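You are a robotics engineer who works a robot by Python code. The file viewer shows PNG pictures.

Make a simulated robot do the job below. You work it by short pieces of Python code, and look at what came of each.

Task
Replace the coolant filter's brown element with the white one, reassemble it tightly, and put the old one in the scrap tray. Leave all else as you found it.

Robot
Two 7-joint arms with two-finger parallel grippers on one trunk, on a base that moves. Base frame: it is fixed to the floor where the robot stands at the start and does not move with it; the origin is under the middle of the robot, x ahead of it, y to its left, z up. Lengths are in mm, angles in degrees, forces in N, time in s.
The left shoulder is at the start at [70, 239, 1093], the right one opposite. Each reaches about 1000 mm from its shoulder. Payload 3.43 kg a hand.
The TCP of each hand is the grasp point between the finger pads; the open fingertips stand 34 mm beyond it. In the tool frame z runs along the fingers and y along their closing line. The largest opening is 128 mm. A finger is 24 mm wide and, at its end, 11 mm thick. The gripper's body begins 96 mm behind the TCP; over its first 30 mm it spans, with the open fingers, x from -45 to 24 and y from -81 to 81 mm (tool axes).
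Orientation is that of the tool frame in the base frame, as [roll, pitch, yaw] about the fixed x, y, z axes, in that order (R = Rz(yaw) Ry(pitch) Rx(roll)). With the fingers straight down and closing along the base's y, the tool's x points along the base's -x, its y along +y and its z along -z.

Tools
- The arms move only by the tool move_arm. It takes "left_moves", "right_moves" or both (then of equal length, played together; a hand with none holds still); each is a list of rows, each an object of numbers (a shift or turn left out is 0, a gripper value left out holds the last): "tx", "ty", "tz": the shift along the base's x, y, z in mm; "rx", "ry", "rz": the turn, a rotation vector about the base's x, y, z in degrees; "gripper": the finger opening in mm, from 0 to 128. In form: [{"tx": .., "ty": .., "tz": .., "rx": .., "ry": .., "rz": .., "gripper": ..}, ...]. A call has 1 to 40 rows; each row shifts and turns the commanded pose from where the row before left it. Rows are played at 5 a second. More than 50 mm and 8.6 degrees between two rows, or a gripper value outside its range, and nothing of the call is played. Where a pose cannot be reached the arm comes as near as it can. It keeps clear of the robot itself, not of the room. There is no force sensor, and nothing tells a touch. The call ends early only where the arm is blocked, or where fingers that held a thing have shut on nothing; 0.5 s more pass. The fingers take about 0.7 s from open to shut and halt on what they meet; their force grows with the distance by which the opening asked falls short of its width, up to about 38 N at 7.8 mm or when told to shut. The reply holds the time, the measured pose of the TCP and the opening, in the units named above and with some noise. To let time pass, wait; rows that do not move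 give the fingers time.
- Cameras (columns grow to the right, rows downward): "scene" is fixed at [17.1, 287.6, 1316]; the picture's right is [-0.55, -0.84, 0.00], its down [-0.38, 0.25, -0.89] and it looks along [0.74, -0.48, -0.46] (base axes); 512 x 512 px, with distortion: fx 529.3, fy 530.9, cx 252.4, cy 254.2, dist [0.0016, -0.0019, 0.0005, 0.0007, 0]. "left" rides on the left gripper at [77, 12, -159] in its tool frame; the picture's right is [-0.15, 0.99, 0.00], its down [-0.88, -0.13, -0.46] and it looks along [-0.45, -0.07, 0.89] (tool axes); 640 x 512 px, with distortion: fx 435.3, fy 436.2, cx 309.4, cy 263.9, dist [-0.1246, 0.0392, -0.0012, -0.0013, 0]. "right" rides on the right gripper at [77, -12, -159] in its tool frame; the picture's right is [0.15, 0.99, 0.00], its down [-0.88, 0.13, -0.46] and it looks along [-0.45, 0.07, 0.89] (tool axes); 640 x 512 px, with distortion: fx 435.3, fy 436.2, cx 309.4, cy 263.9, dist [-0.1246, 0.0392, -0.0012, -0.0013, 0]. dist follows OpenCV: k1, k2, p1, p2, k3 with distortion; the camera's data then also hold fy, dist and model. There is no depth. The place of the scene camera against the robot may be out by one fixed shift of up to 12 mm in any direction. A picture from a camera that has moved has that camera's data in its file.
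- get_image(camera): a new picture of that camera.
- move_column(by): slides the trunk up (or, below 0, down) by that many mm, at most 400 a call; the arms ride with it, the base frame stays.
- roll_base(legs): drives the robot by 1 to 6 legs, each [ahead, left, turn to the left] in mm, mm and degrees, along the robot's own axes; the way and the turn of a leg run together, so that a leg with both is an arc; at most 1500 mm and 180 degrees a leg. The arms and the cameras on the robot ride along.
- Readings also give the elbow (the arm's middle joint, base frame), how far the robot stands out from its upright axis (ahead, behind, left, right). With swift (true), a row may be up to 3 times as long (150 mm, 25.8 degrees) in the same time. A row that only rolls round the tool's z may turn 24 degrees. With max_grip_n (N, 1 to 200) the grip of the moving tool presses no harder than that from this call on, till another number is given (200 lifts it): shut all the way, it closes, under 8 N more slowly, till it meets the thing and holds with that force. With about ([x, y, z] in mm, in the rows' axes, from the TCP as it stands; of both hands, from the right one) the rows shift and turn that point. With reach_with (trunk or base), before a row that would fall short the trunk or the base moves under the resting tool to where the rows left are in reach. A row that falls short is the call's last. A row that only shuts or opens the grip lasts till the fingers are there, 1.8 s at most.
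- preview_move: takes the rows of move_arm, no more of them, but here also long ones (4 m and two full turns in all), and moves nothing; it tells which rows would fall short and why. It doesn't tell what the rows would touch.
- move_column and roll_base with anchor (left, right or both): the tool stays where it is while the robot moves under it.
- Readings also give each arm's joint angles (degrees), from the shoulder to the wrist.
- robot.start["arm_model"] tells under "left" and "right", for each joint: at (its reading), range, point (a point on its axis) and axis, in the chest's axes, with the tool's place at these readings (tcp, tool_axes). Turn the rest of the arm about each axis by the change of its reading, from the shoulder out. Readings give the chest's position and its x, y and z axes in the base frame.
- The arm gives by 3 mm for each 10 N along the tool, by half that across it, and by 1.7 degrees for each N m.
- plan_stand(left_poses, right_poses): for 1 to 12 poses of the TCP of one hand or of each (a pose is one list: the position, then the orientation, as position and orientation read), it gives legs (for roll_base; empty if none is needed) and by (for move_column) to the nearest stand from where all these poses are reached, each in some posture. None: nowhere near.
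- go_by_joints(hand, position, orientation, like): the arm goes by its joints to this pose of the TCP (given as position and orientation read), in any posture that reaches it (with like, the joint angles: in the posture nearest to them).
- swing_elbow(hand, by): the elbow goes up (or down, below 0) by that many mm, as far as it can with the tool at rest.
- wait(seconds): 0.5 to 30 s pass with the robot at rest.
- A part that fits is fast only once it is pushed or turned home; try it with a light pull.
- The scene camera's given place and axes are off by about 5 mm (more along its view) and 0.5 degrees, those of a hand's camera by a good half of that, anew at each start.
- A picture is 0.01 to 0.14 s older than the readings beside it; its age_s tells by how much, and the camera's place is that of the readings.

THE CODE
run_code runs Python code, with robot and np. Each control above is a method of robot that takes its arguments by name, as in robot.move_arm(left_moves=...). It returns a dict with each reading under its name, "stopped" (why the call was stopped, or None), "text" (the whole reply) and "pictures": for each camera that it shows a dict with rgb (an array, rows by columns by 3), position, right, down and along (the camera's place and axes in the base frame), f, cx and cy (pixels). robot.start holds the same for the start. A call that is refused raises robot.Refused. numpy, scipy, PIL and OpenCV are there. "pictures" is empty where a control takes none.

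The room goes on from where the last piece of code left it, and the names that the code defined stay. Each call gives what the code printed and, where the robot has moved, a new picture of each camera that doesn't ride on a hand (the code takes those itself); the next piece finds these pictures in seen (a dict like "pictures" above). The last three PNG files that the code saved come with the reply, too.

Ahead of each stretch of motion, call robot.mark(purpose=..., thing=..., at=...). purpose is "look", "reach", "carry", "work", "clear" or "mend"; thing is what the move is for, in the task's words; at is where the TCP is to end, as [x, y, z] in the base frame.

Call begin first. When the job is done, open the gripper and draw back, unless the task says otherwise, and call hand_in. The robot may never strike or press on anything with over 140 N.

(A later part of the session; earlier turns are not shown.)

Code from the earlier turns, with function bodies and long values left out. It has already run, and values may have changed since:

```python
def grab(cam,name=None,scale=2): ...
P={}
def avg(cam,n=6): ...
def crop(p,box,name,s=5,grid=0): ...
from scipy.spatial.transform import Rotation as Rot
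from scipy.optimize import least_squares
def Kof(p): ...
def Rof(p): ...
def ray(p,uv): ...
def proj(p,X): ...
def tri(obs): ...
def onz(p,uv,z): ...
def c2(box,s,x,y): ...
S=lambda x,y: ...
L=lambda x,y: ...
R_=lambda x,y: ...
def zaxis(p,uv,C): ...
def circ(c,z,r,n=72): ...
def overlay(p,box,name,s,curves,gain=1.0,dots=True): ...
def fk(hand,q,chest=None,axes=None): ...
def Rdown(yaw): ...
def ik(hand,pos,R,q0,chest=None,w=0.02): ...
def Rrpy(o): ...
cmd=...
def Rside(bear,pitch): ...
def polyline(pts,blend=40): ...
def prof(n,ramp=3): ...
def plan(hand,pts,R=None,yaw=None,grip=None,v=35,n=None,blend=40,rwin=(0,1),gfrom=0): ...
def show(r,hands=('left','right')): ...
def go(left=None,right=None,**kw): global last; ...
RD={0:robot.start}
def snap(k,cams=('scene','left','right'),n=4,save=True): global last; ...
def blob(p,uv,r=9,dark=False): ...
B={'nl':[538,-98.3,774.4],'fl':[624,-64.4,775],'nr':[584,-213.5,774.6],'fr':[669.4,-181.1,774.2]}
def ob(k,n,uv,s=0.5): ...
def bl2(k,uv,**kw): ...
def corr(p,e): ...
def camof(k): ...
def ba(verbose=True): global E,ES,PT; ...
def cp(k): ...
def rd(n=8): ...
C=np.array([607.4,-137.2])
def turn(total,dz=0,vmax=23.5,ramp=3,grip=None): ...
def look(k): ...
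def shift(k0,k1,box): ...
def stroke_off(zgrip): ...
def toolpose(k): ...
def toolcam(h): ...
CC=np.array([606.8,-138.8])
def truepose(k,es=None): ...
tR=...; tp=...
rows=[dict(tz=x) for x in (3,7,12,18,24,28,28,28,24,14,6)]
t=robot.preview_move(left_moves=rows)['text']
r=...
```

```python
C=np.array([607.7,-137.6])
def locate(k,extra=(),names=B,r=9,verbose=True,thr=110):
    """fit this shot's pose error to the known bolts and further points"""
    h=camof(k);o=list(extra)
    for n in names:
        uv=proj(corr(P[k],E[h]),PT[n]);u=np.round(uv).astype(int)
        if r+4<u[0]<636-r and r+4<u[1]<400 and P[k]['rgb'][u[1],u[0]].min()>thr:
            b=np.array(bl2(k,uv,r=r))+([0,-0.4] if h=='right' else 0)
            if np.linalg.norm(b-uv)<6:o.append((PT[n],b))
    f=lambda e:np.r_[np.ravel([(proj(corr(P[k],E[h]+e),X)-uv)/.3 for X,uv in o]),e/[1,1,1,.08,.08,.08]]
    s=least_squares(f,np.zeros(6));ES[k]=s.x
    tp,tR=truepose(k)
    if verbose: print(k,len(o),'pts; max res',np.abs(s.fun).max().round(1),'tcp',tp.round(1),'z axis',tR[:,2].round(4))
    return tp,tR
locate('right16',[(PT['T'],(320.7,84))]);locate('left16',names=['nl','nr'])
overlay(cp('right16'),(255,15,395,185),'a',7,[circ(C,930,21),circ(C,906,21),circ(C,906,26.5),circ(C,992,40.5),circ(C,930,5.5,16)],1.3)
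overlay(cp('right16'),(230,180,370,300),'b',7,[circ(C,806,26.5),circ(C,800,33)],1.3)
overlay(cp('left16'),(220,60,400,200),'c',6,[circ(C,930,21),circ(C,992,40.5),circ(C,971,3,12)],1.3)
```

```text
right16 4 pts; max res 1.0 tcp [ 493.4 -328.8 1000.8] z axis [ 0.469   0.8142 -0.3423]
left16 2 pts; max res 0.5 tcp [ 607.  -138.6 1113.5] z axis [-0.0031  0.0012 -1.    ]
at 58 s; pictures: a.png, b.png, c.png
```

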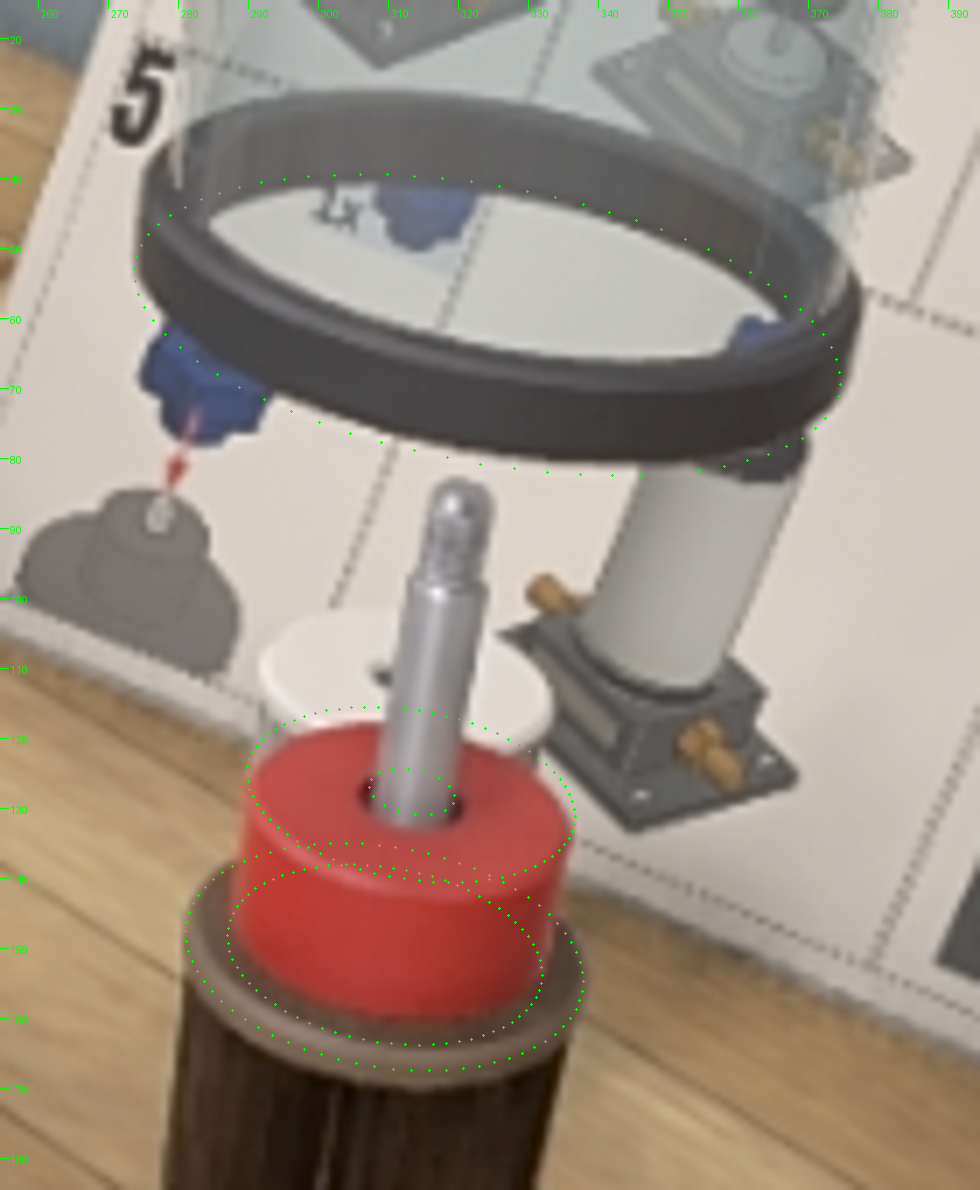

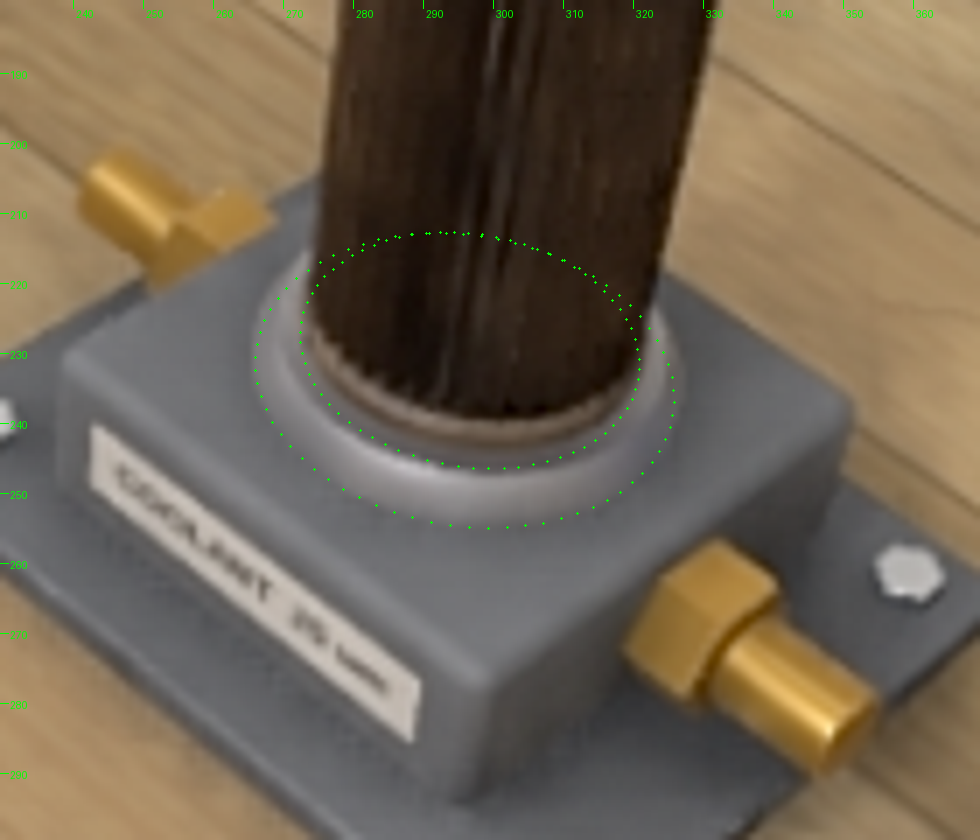

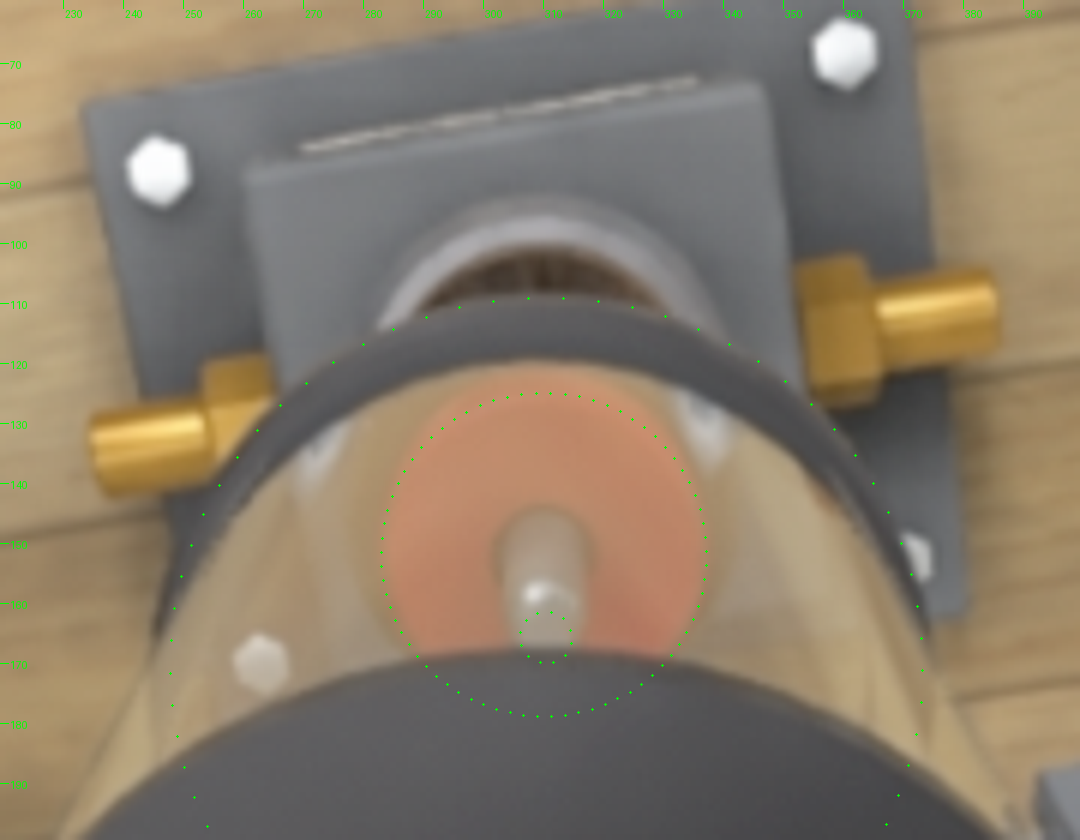

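```python
BP=np.array([545.,175.])
robot.mark(purpose='carry',thing="clear bowl, set aside on the bench",at=[545,175,880])
rows=plan('left',[[590,-60,1114],np.r_[BP,980],np.r_[BP,885]],blend=[30,70],v=40)+[dict(tz=-3.5),dict(tz=-1.5)]
t=robot.preview_move(left_moves=rows)['text'];print(len(rows),t)
if t.startswith('every'):
    r=go(rows);snap(17)
```

```text
15 every row is in reach
t 61.1 stopped: None
left [543.5, 177.1, 880.1] [179.9, -0.1, -159.3] w 76.3 | cmd [545. 175. 880.] dpos [-1.5  2.1  0.1] drot [0.1 0.1 0.3] q [113.3, 36.4, -117.7, 114.6, 102.0, -70.6, 92.2]
at 61 s; pictures: scene, scene.png, left.png, right.png
```

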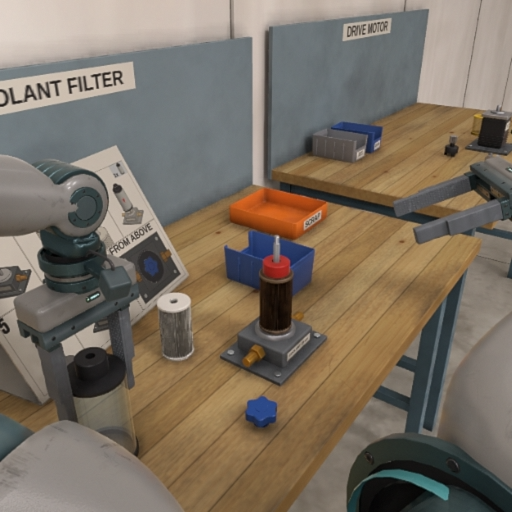

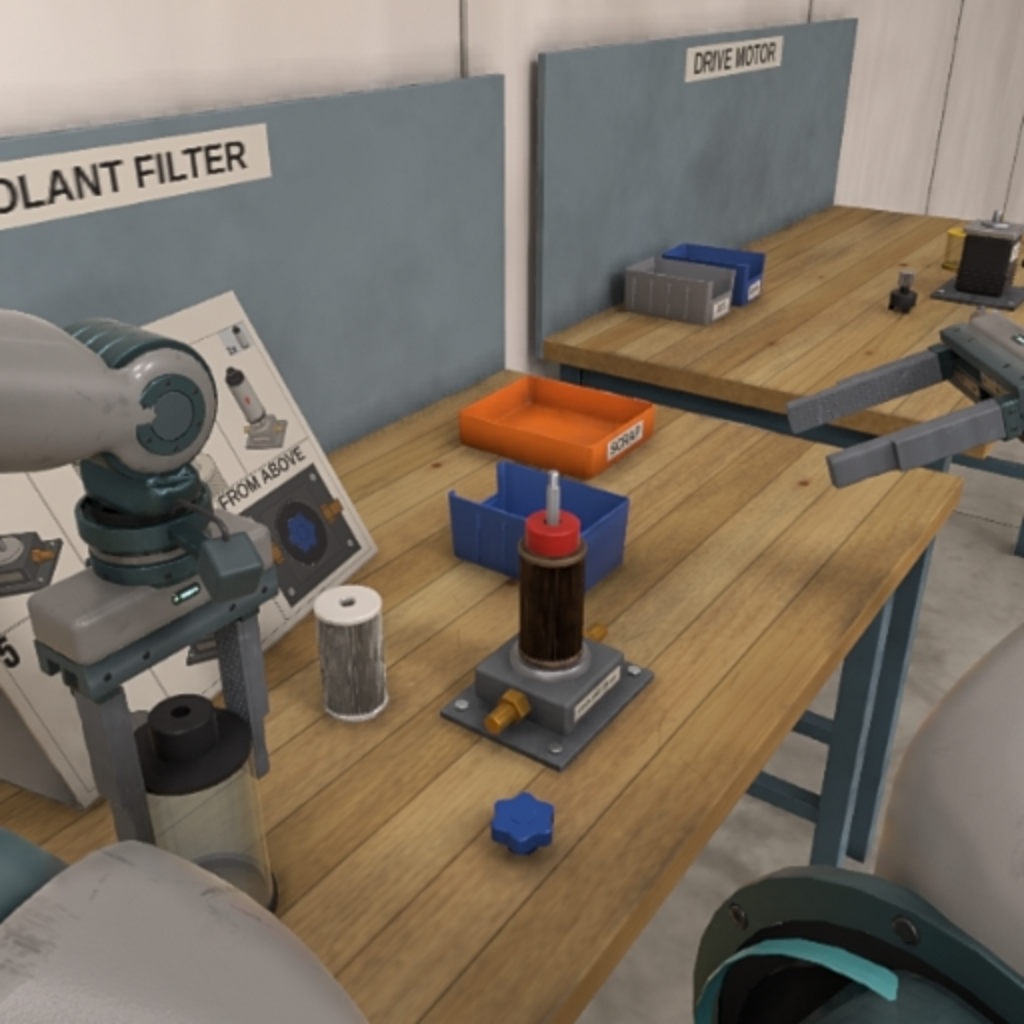

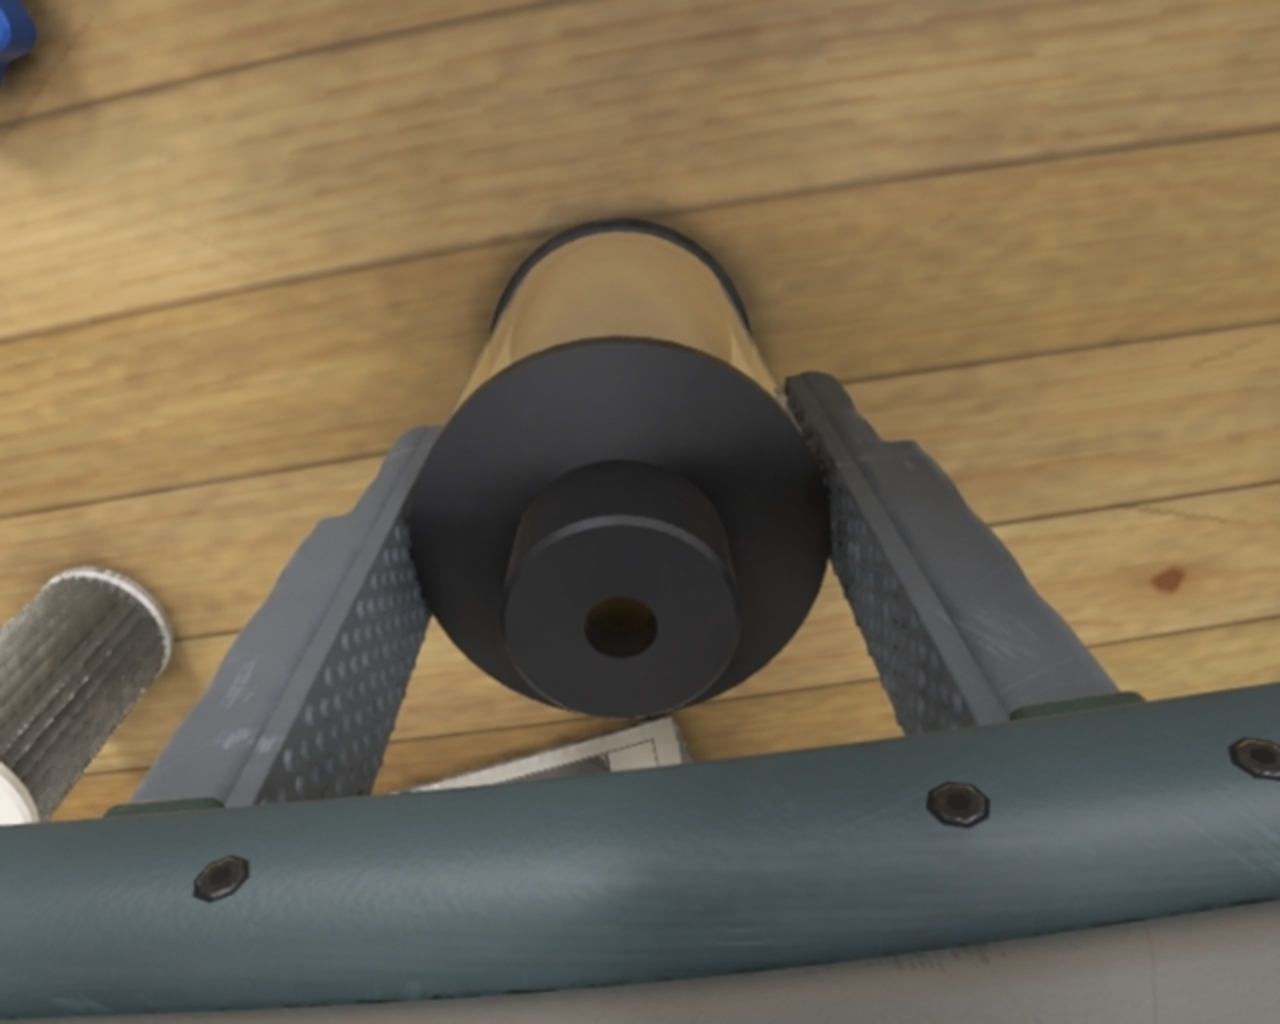

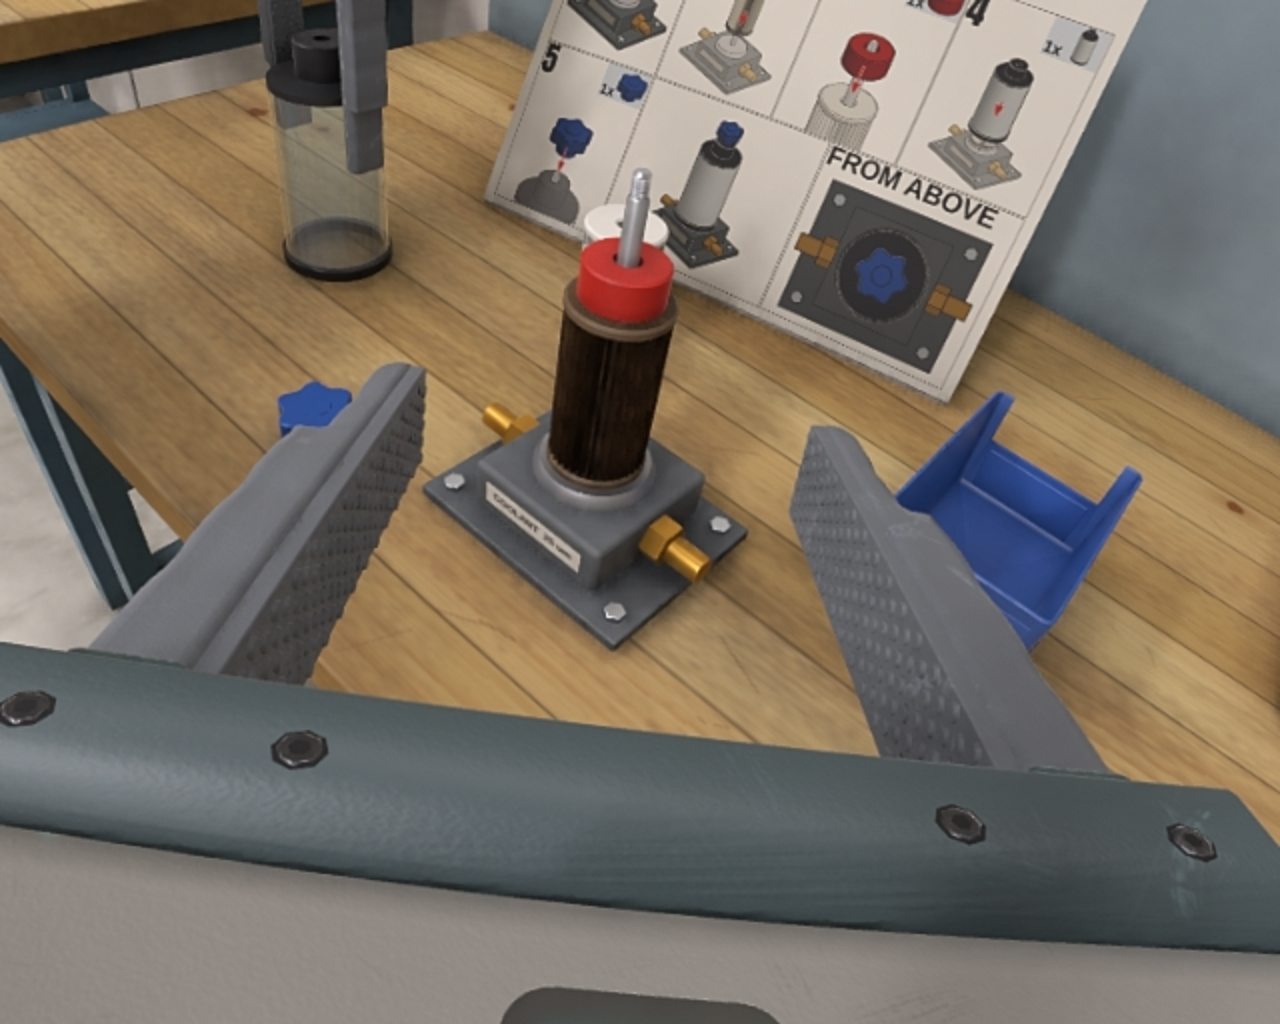

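```python
BPOSE=[cmd['left'][0].copy(),cmd['left'][1].copy()]
robot.mark(purpose='clear',thing="clear bowl",at=[545,175,880])
r=go([dict(gripper=100)])
snap(18,cams=('left',),save=False);print('bowl shift',shift('left17','left18',(270,250,350,345)))
robot.mark(purpose='reach',thing="coolant filter's red spacer",at=[607.7,-137.6,946])
rows=plan('left',[np.r_[BP,1015],np.r_[CC,1050],np.r_[CC,945.5]],blend=[50,45],v=40,grip=66,gfrom=0.4)
t=robot.preview_move(left_moves=rows)['text'];print(len(rows),t)
if t.startswith('every'):
    r=go(rows);snap(19,save=False)
    overlay(cp('left19'),(200,130,420,350),'a',5,[circ(C,928.5,21),circ(C,971.2,3,12)],1.2)
    overlay(cp('right19'),(240,40,400,200),'b',6,[],1.3)
```

```text
t 61.6 stopped: None
left [542.3, 175.4, 879.1] [179.8, -0.2, -159.3] w 100.6 | cmd [545. 175. 880.] dpos [-2.7  0.4 -0.9] drot [0.1 0.3 0.3] q [113.2, 36.4, -117.8, 114.6, 101.9, -70.5, 92.3]
bowl shift (array([1.5, 3.5]), 0.988)
16 every row is in reach
t 65.4 stopped: None
left [605.3, -134.0, 946.2] [-180.0, -0.2, -159.4] w 66.0 | cmd [ 606.8 -138.8  945.5] dpos [-1.5  4.8  0.7] drot [-0.1  0.2  0.2] q [112.3, -4.8, -109.7, 73.4, 118.0, -77.1, 91.8]
at 65 s; pictures: scene, a.png, b.png
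```

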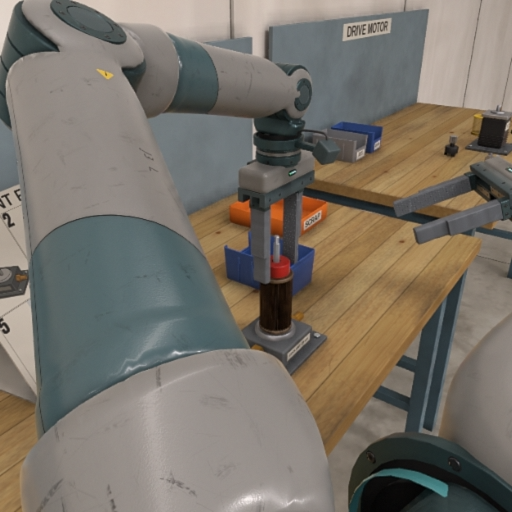

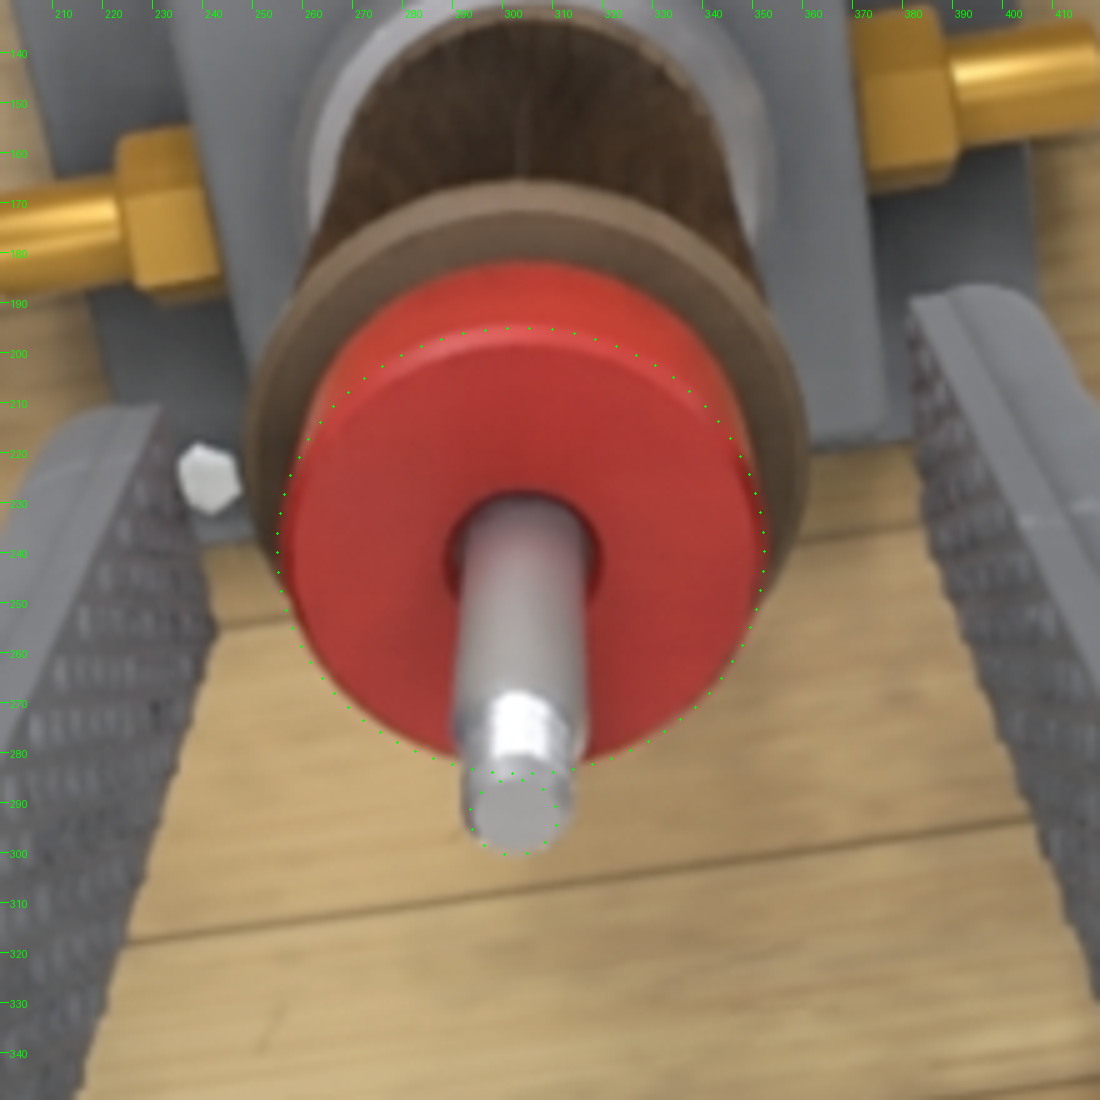

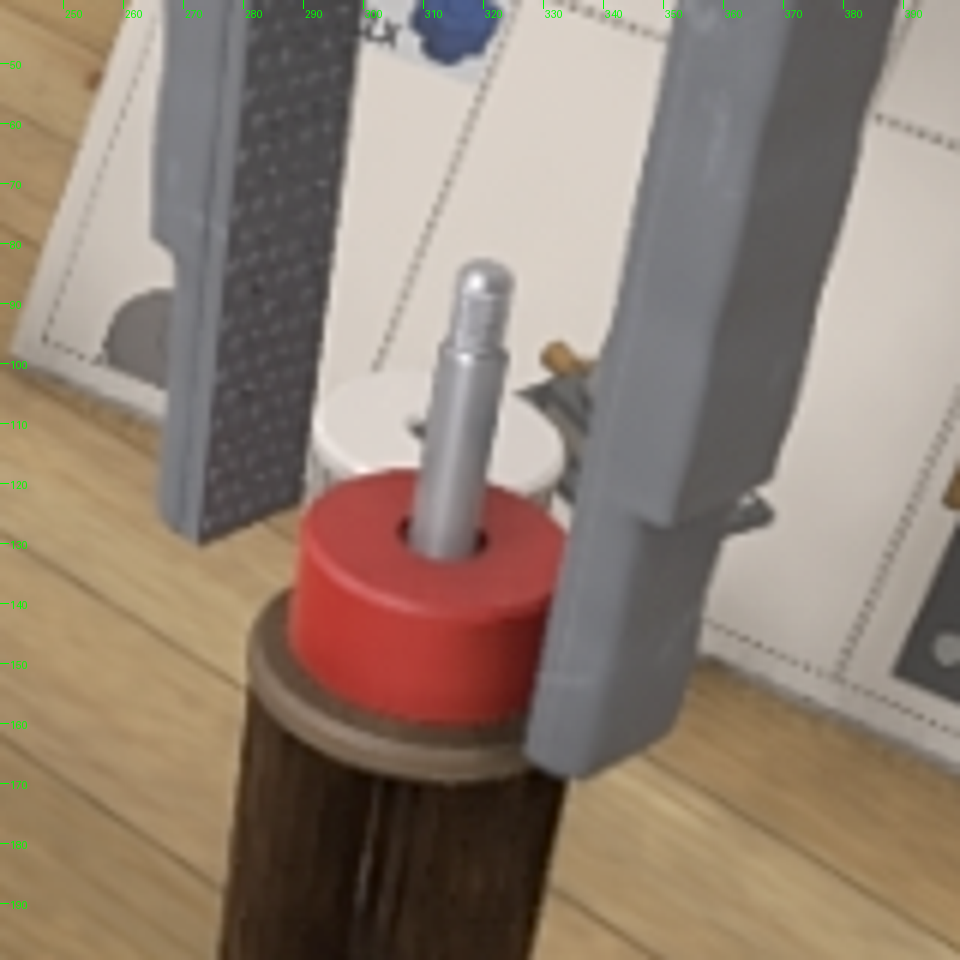

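```python
tp,tR=locate('left19',[(PT['T'],c2((200,130),5,517,815))],r=10,names=['nl','nr'])
for k in (1,2,3,10,12,14,16,17,19): print(k,RD[k]['chest position'],RD[k]['robot x, y, heading'],RD[k]['chest axes'][0],RD[k]['chest axes'][2])
d=C-tp[:2];print(d)
if np.linalg.norm(d)<5:
    r=go([dict(tx=float(d[0]*.85),ty=float(d[1]*.85)),dict(gripper=0)])
    snap(20,save=False)
    sh,_=shift('left19','left20',(290,265,318,302));print(sh)
    locate('left20',[(PT['T'],c2((200,130),5,517,815)+sh)],r=10,names=['nl','nr'])
    overlay(cp('left20'),(200,130,420,350),'a',4,[circ(C,928.5,21),circ(C,971.2,3,12)],1.2)
    overlay(cp('right20'),(240,40,400,200),'b',6,[],1.3)
```

```text
left19 3 pts; max res 0.7 tcp [ 605.1 -135.6  946.2] z axis [-0.0009 -0.0004 -1.    ]
1 [4.3, -3.6, 1092.8] [1.6, -0.1, -0.3] [1.0, 0.0, -0.0033] [0.0033, -0.0025, 1.0]
2 [3.5, -2.4, 1092.6] [1.6, 0.0, -0.3] [1.0, 0.0003, -0.0033] [0.0033, -0.0019, 1.0]
3 [4.1, -1.8, 1092.9] [1.6, -0.1, -0.3] [1.0, 0.0001, -0.0039] [0.0039, -0.0019, 1.0]
10 [3.9, -2.6, 1093.0] [1.6, -0.1, -0.3] [1.0, 0.0, -0.0031] [0.0031, -0.0022, 1.0]
12 [4.2, -3.0, 1093.4] [1.6, -0.1, -0.3] [1.0, 0.0001, -0.0034] [0.0034, -0.0026, 1.0]
14 [4.2, -3.0, 1093.2] [1.6, -0.1, -0.3] [1.0, 0.0, -0.0034] [0.0034, -0.0025, 1.0]
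16 [4.2, -3.0, 1093.4] [1.6, -0.1, -0.3] [1.0, 0.0, -0.0034] [0.0034, -0.0026, 1.0]
17 [2.7, 0.0, 1093.6] [1.6, -0.1, -0.3] [1.0, 0.0001, -0.0028] [0.0028, -0.0011, 1.0]
19 [4.4, -2.1, 1092.2] [1.6, -0.1, -0.3] [1.0, -0.0001, -0.0034] [0.0034, -0.0024, 1.0]
[ 2.62279666 -2.0109196 ]
t 66.4 stopped: None
left [606.8, -138.4, 946.6] [179.8, -0.2, -159.3] w 41.1 | cmd [ 609.  -140.5  945.5] dpos [-2.2  2.1  1.1] drot [0.1 0.3 0.3] q [112.0, -5.4, -109.6, 72.2, 118.1, -77.6, 91.3]
[ 8.17 -3.67]
left20 3 pts; max res 0.6 tcp [ 607.2 -138.   946. ] z axis [-0.0021  0.001  -1.    ]
at 66 s; pictures: scene, a.png, b.png
```

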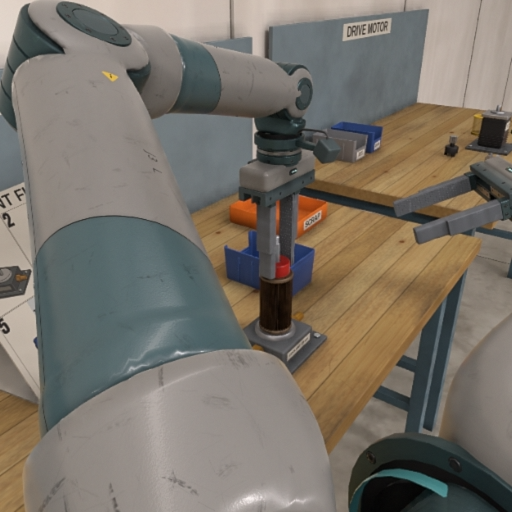

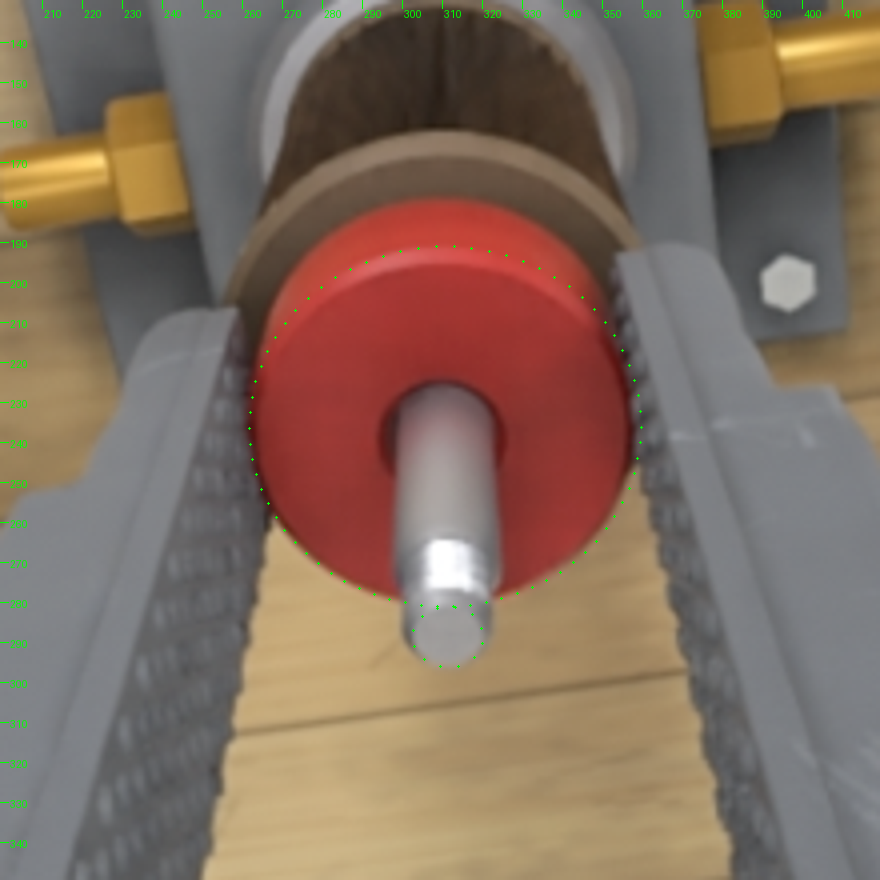

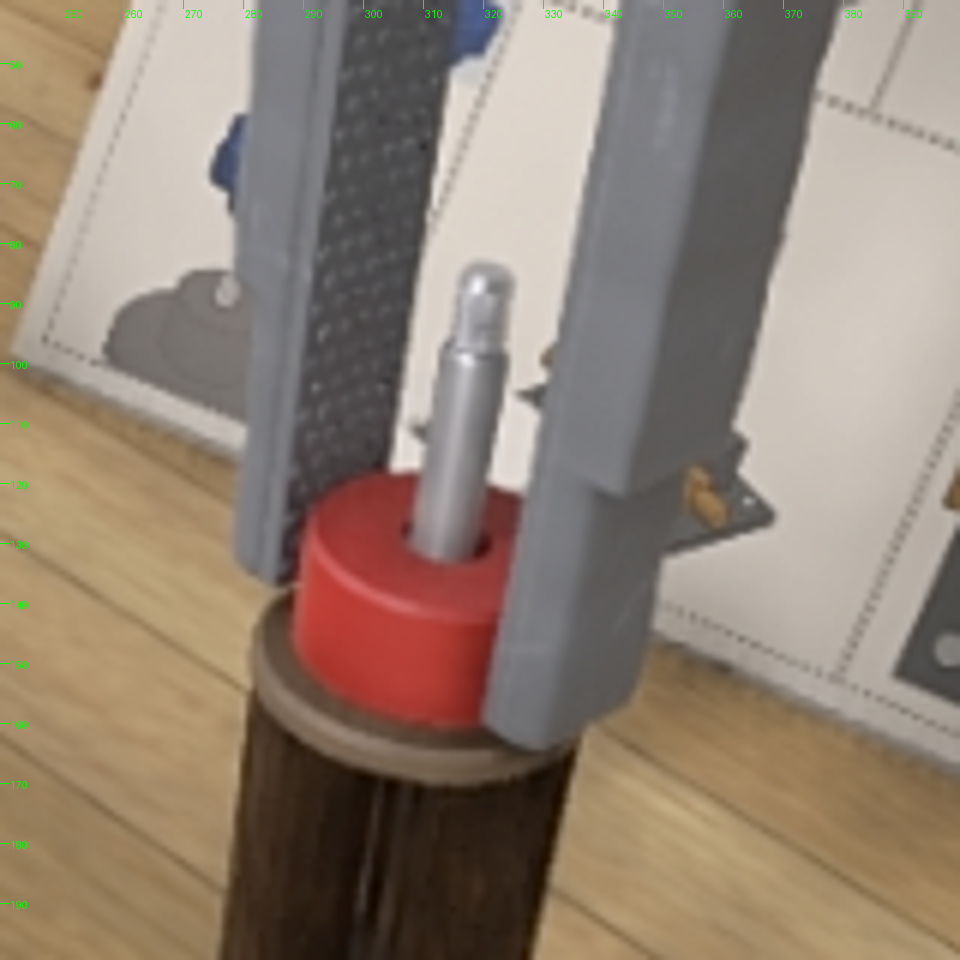

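```python
def pad(a,b,front=False):
    n=max(len(a),len(b));z=lambda k:[dict(tx=0) for i in range(k)]
    return a+z(n-len(a)),(z(n-len(b))+b if front else b+z(n-len(b)))
def plan_after(hand,pre,*a,**k):
    sv=[cmd[hand][0].copy(),cmd[hand][1].copy()]
    for w in pre:
        cmd[hand][0]=cmd[hand][0]+np.array([w.get(q,0) for q in ('tx','ty','tz')])
        cmd[hand][1]=Rot.from_rotvec(np.radians([w.get(q,0) for q in ('rx','ry','rz')])).as_matrix()@cmd[hand][1]
    rows=plan(hand,*a,**k);cmd[hand]=sv;return pre+rows
SP=np.array([578.,14.]);C2=np.array([608.3,-139.8])
robot.mark(purpose='carry',thing="red spacer, set aside on the bench",at=[578,14,797])
Lr=plan_after('left',[dict(tz=5)],[np.r_[C2,1065],np.r_[SP,1040],np.r_[SP,802]],blend=[40,70],v=36)+[dict(tz=-3.5),dict(tz=-1.2)]
Rg=Rside(60,20);G=np.r_[C,885]+[1.6,-1.2,-0.7]
Rr=plan('right',[G-80*Rg[:,2]],v=25)
Lr,Rr=pad(Lr,Rr,front=True)
t=robot.preview_move(left_moves=Lr,right_moves=Rr)['text'];print(len(Lr),t)
if t.startswith('every'):
    r=go(Lr,Rr);snap(21)
```

```text
19 every row is in reach
t 70.8 stopped: None
left [579.3, 14.7, 797.5] [179.9, -0.2, -159.3] w 41.1 | cmd [578.   14.  797.3] dpos [1.3 0.7 0.2] drot [0.  0.2 0.3] q [104.2, 13.0, -118.8, 98.0, 101.4, -63.3, 99.5]
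right [569.6, -202.8, 914.2] [-179.8, -70.0, 59.9] w 90.1 | cmd [ 571.7 -203.9  911.7] dpos [-2.1  1.1  2.5] drot [0.  0.1 0.1] q [66.7, 71.8, -78.8, 123.7, -74.1, 16.8, -30.0]
at 71 s; pictures: scene, scene.png, left.png, right.png
```

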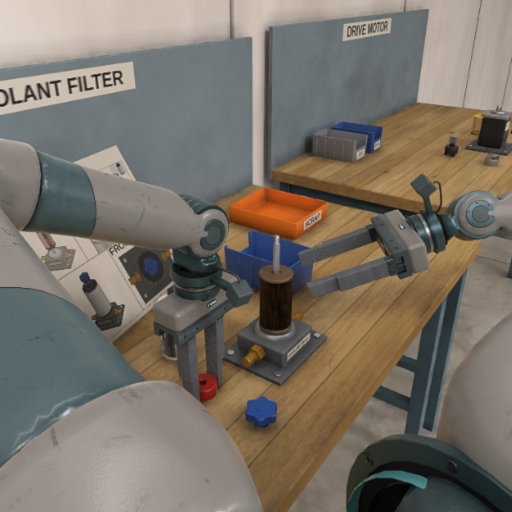

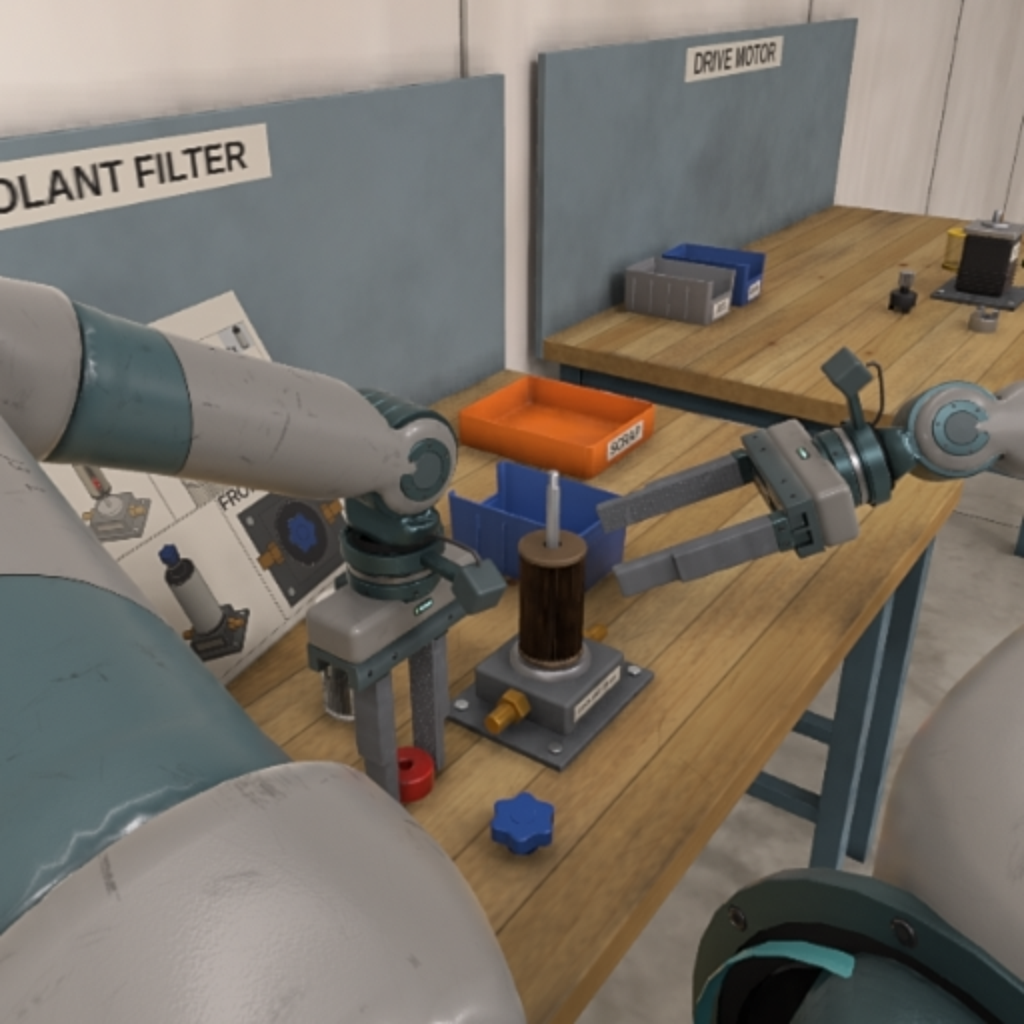

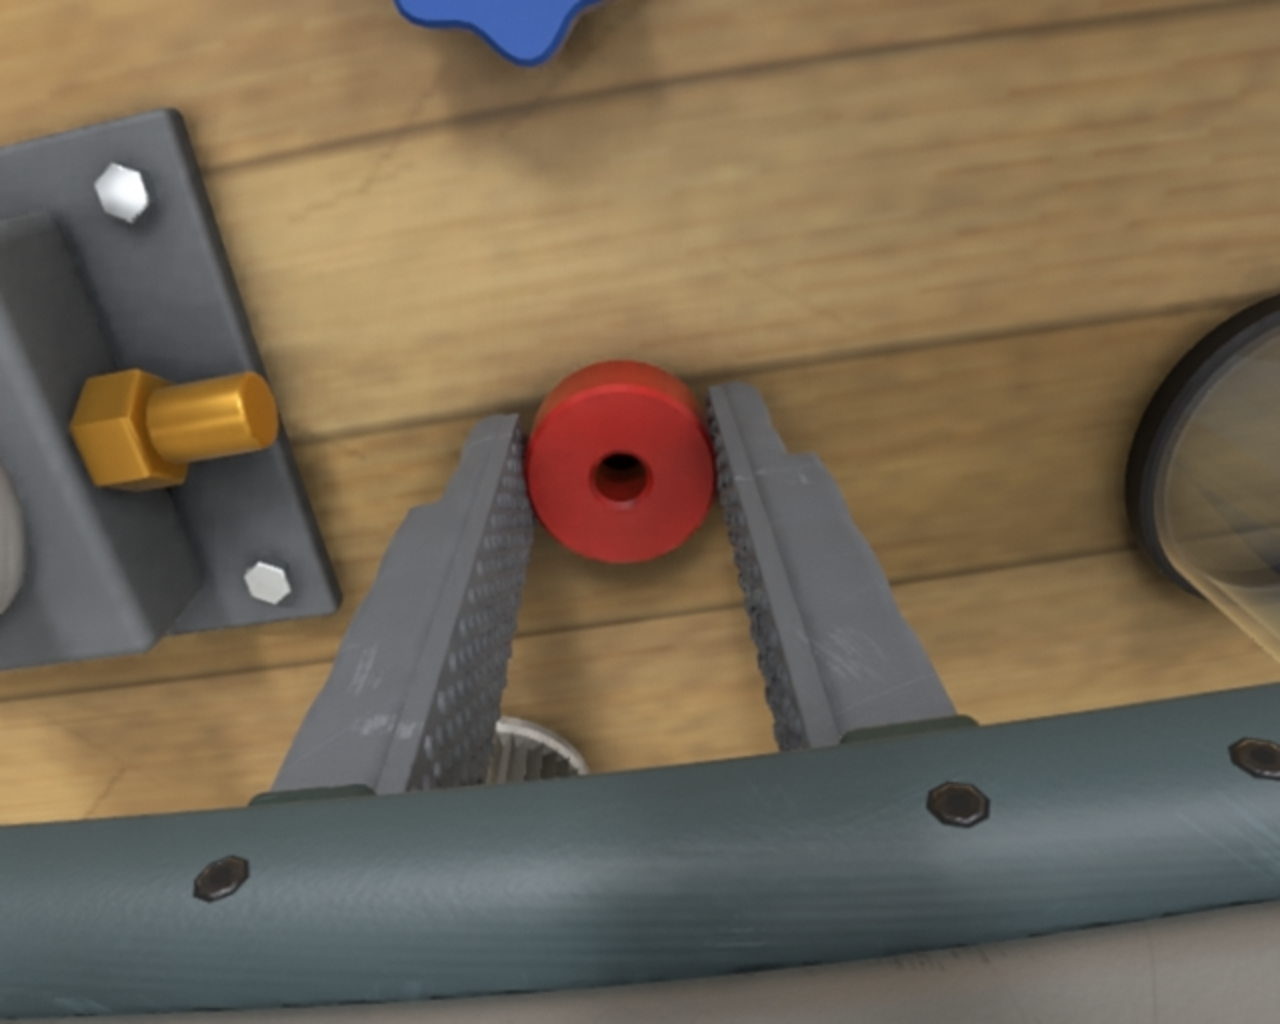

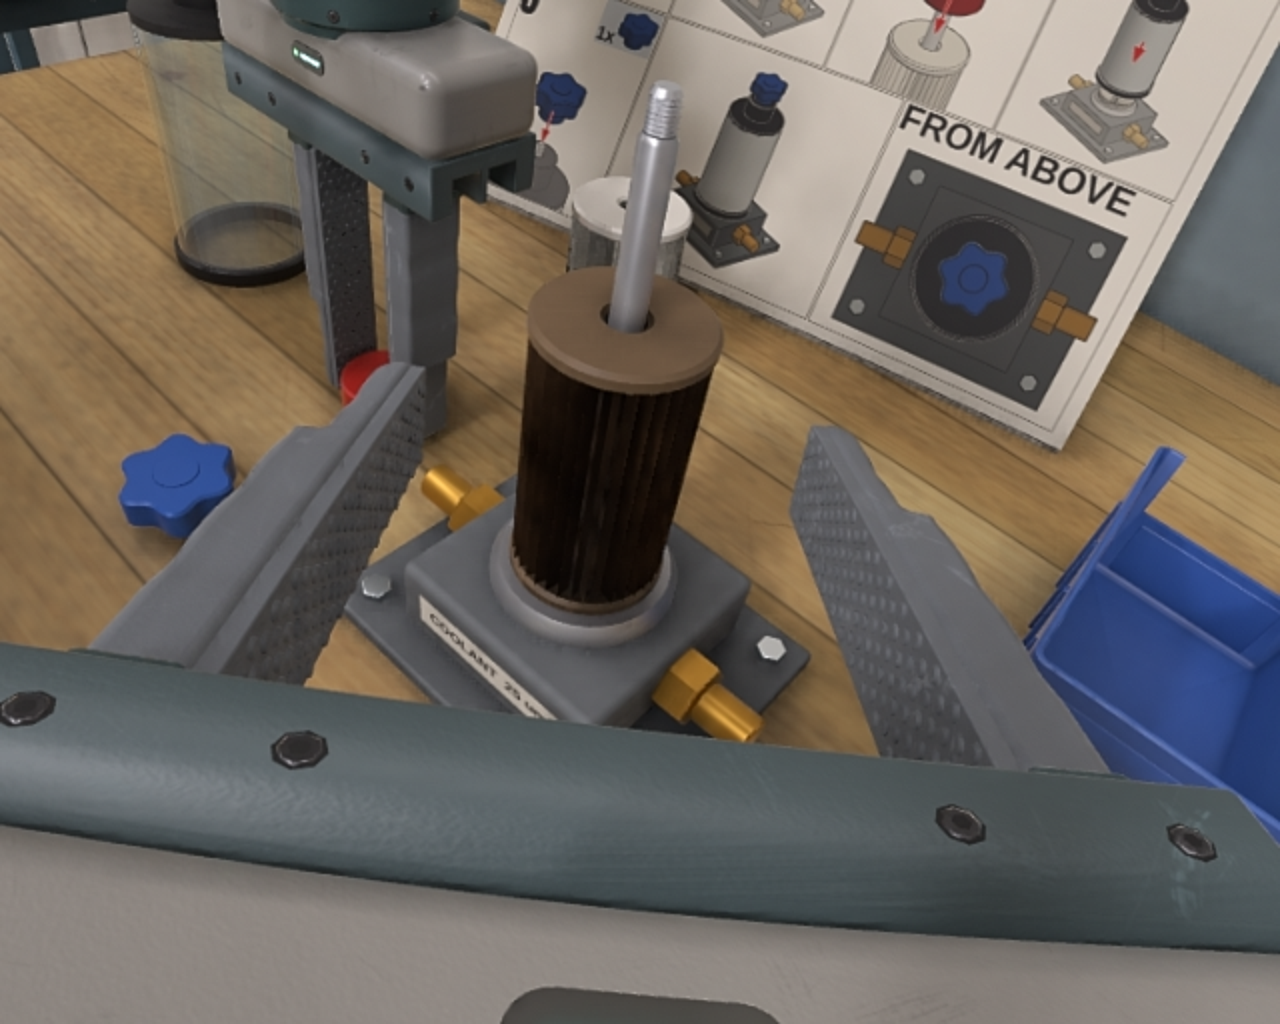

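```python
tpR,_=locate('right21',[(PT['T'],(332.7,42.8))],r=11,thr=90)
tpS,_=locate('left21',r=17,names=['nl','fl'])
SPOSE=[cmd['left'][0].copy(),cmd['left'][1].copy()]
robot.mark(purpose='clear',thing="red spacer",at=[578,14,797])
r=go([dict(gripper=64)])
snap(22,cams=('left',),save=False);print('spacer shift',shift('left21','left22',(280,200,340,270)))
Wxy=PT['W'][:2]
robot.mark(purpose='reach',thing="brown element (right hand) and white element (left hand)",at=[607.7,-137.6,885])
Lr=plan('left',[np.r_[SP,935],np.r_[Wxy,935]+[-25,0,0],np.r_[Wxy,908]],blend=[45,15],v=32,grip=80,gfrom=0.4)
Rr=plan('right',[cmd['right'][0]+np.r_[C,885]-tpR],v=22)
Lr,Rr=pad(Lr,Rr,front=True)
t=robot.preview_move(left_moves=Lr,right_moves=Rr)['text'];print(len(Lr),t)
if t.startswith('every'):
    r=go(Lr,Rr);snap(23)
```

```text
right21 3 pts; max res 4.8 tcp [ 569.7 -204.   914.7] z axis [ 0.4639  0.8163 -0.3443]
left21 2 pts; max res 0.6 tcp [578.5  14.3 798.1] z axis [-0.0026 -0.0017 -1.    ]
t 71.4 stopped: None
left [579.1, 14.6, 795.3] [179.8, -0.2, -159.3] w 64.2 | cmd [578.   14.  797.3] dpos [ 1.1  0.6 -2. ] drot [0.1 0.3 0.3] q [104.1, 12.9, -118.9, 98.0, 101.3, -63.2, 99.6]
spacer shift (array([1.17, 1.5 ]), 0.985)
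10 every row is in reach
t 73.8 stopped: None
left [689.4, 3.6, 907.3] [179.9, -0.2, -159.4] w 80.2 | cmd [689.8   2.6 908. ] dpos [-0.4  1.  -0.7] drot [0.  0.2 0.2] q [107.1, 8.0, -112.6, 71.7, 112.9, -77.2, 78.4]
right [608.7, -136.3, 882.5] [-179.7, -70.0, 59.8] w 90.1 | cmd [ 609.7 -137.5  882. ] dpos [-1.   1.2  0.5] drot [0.1 0.1 0.1] q [69.3, 60.6, -84.9, 119.1, -100.5, 13.6, -5.2]
at 74 s; pictures: scene, scene.png, left.png, right.png
```

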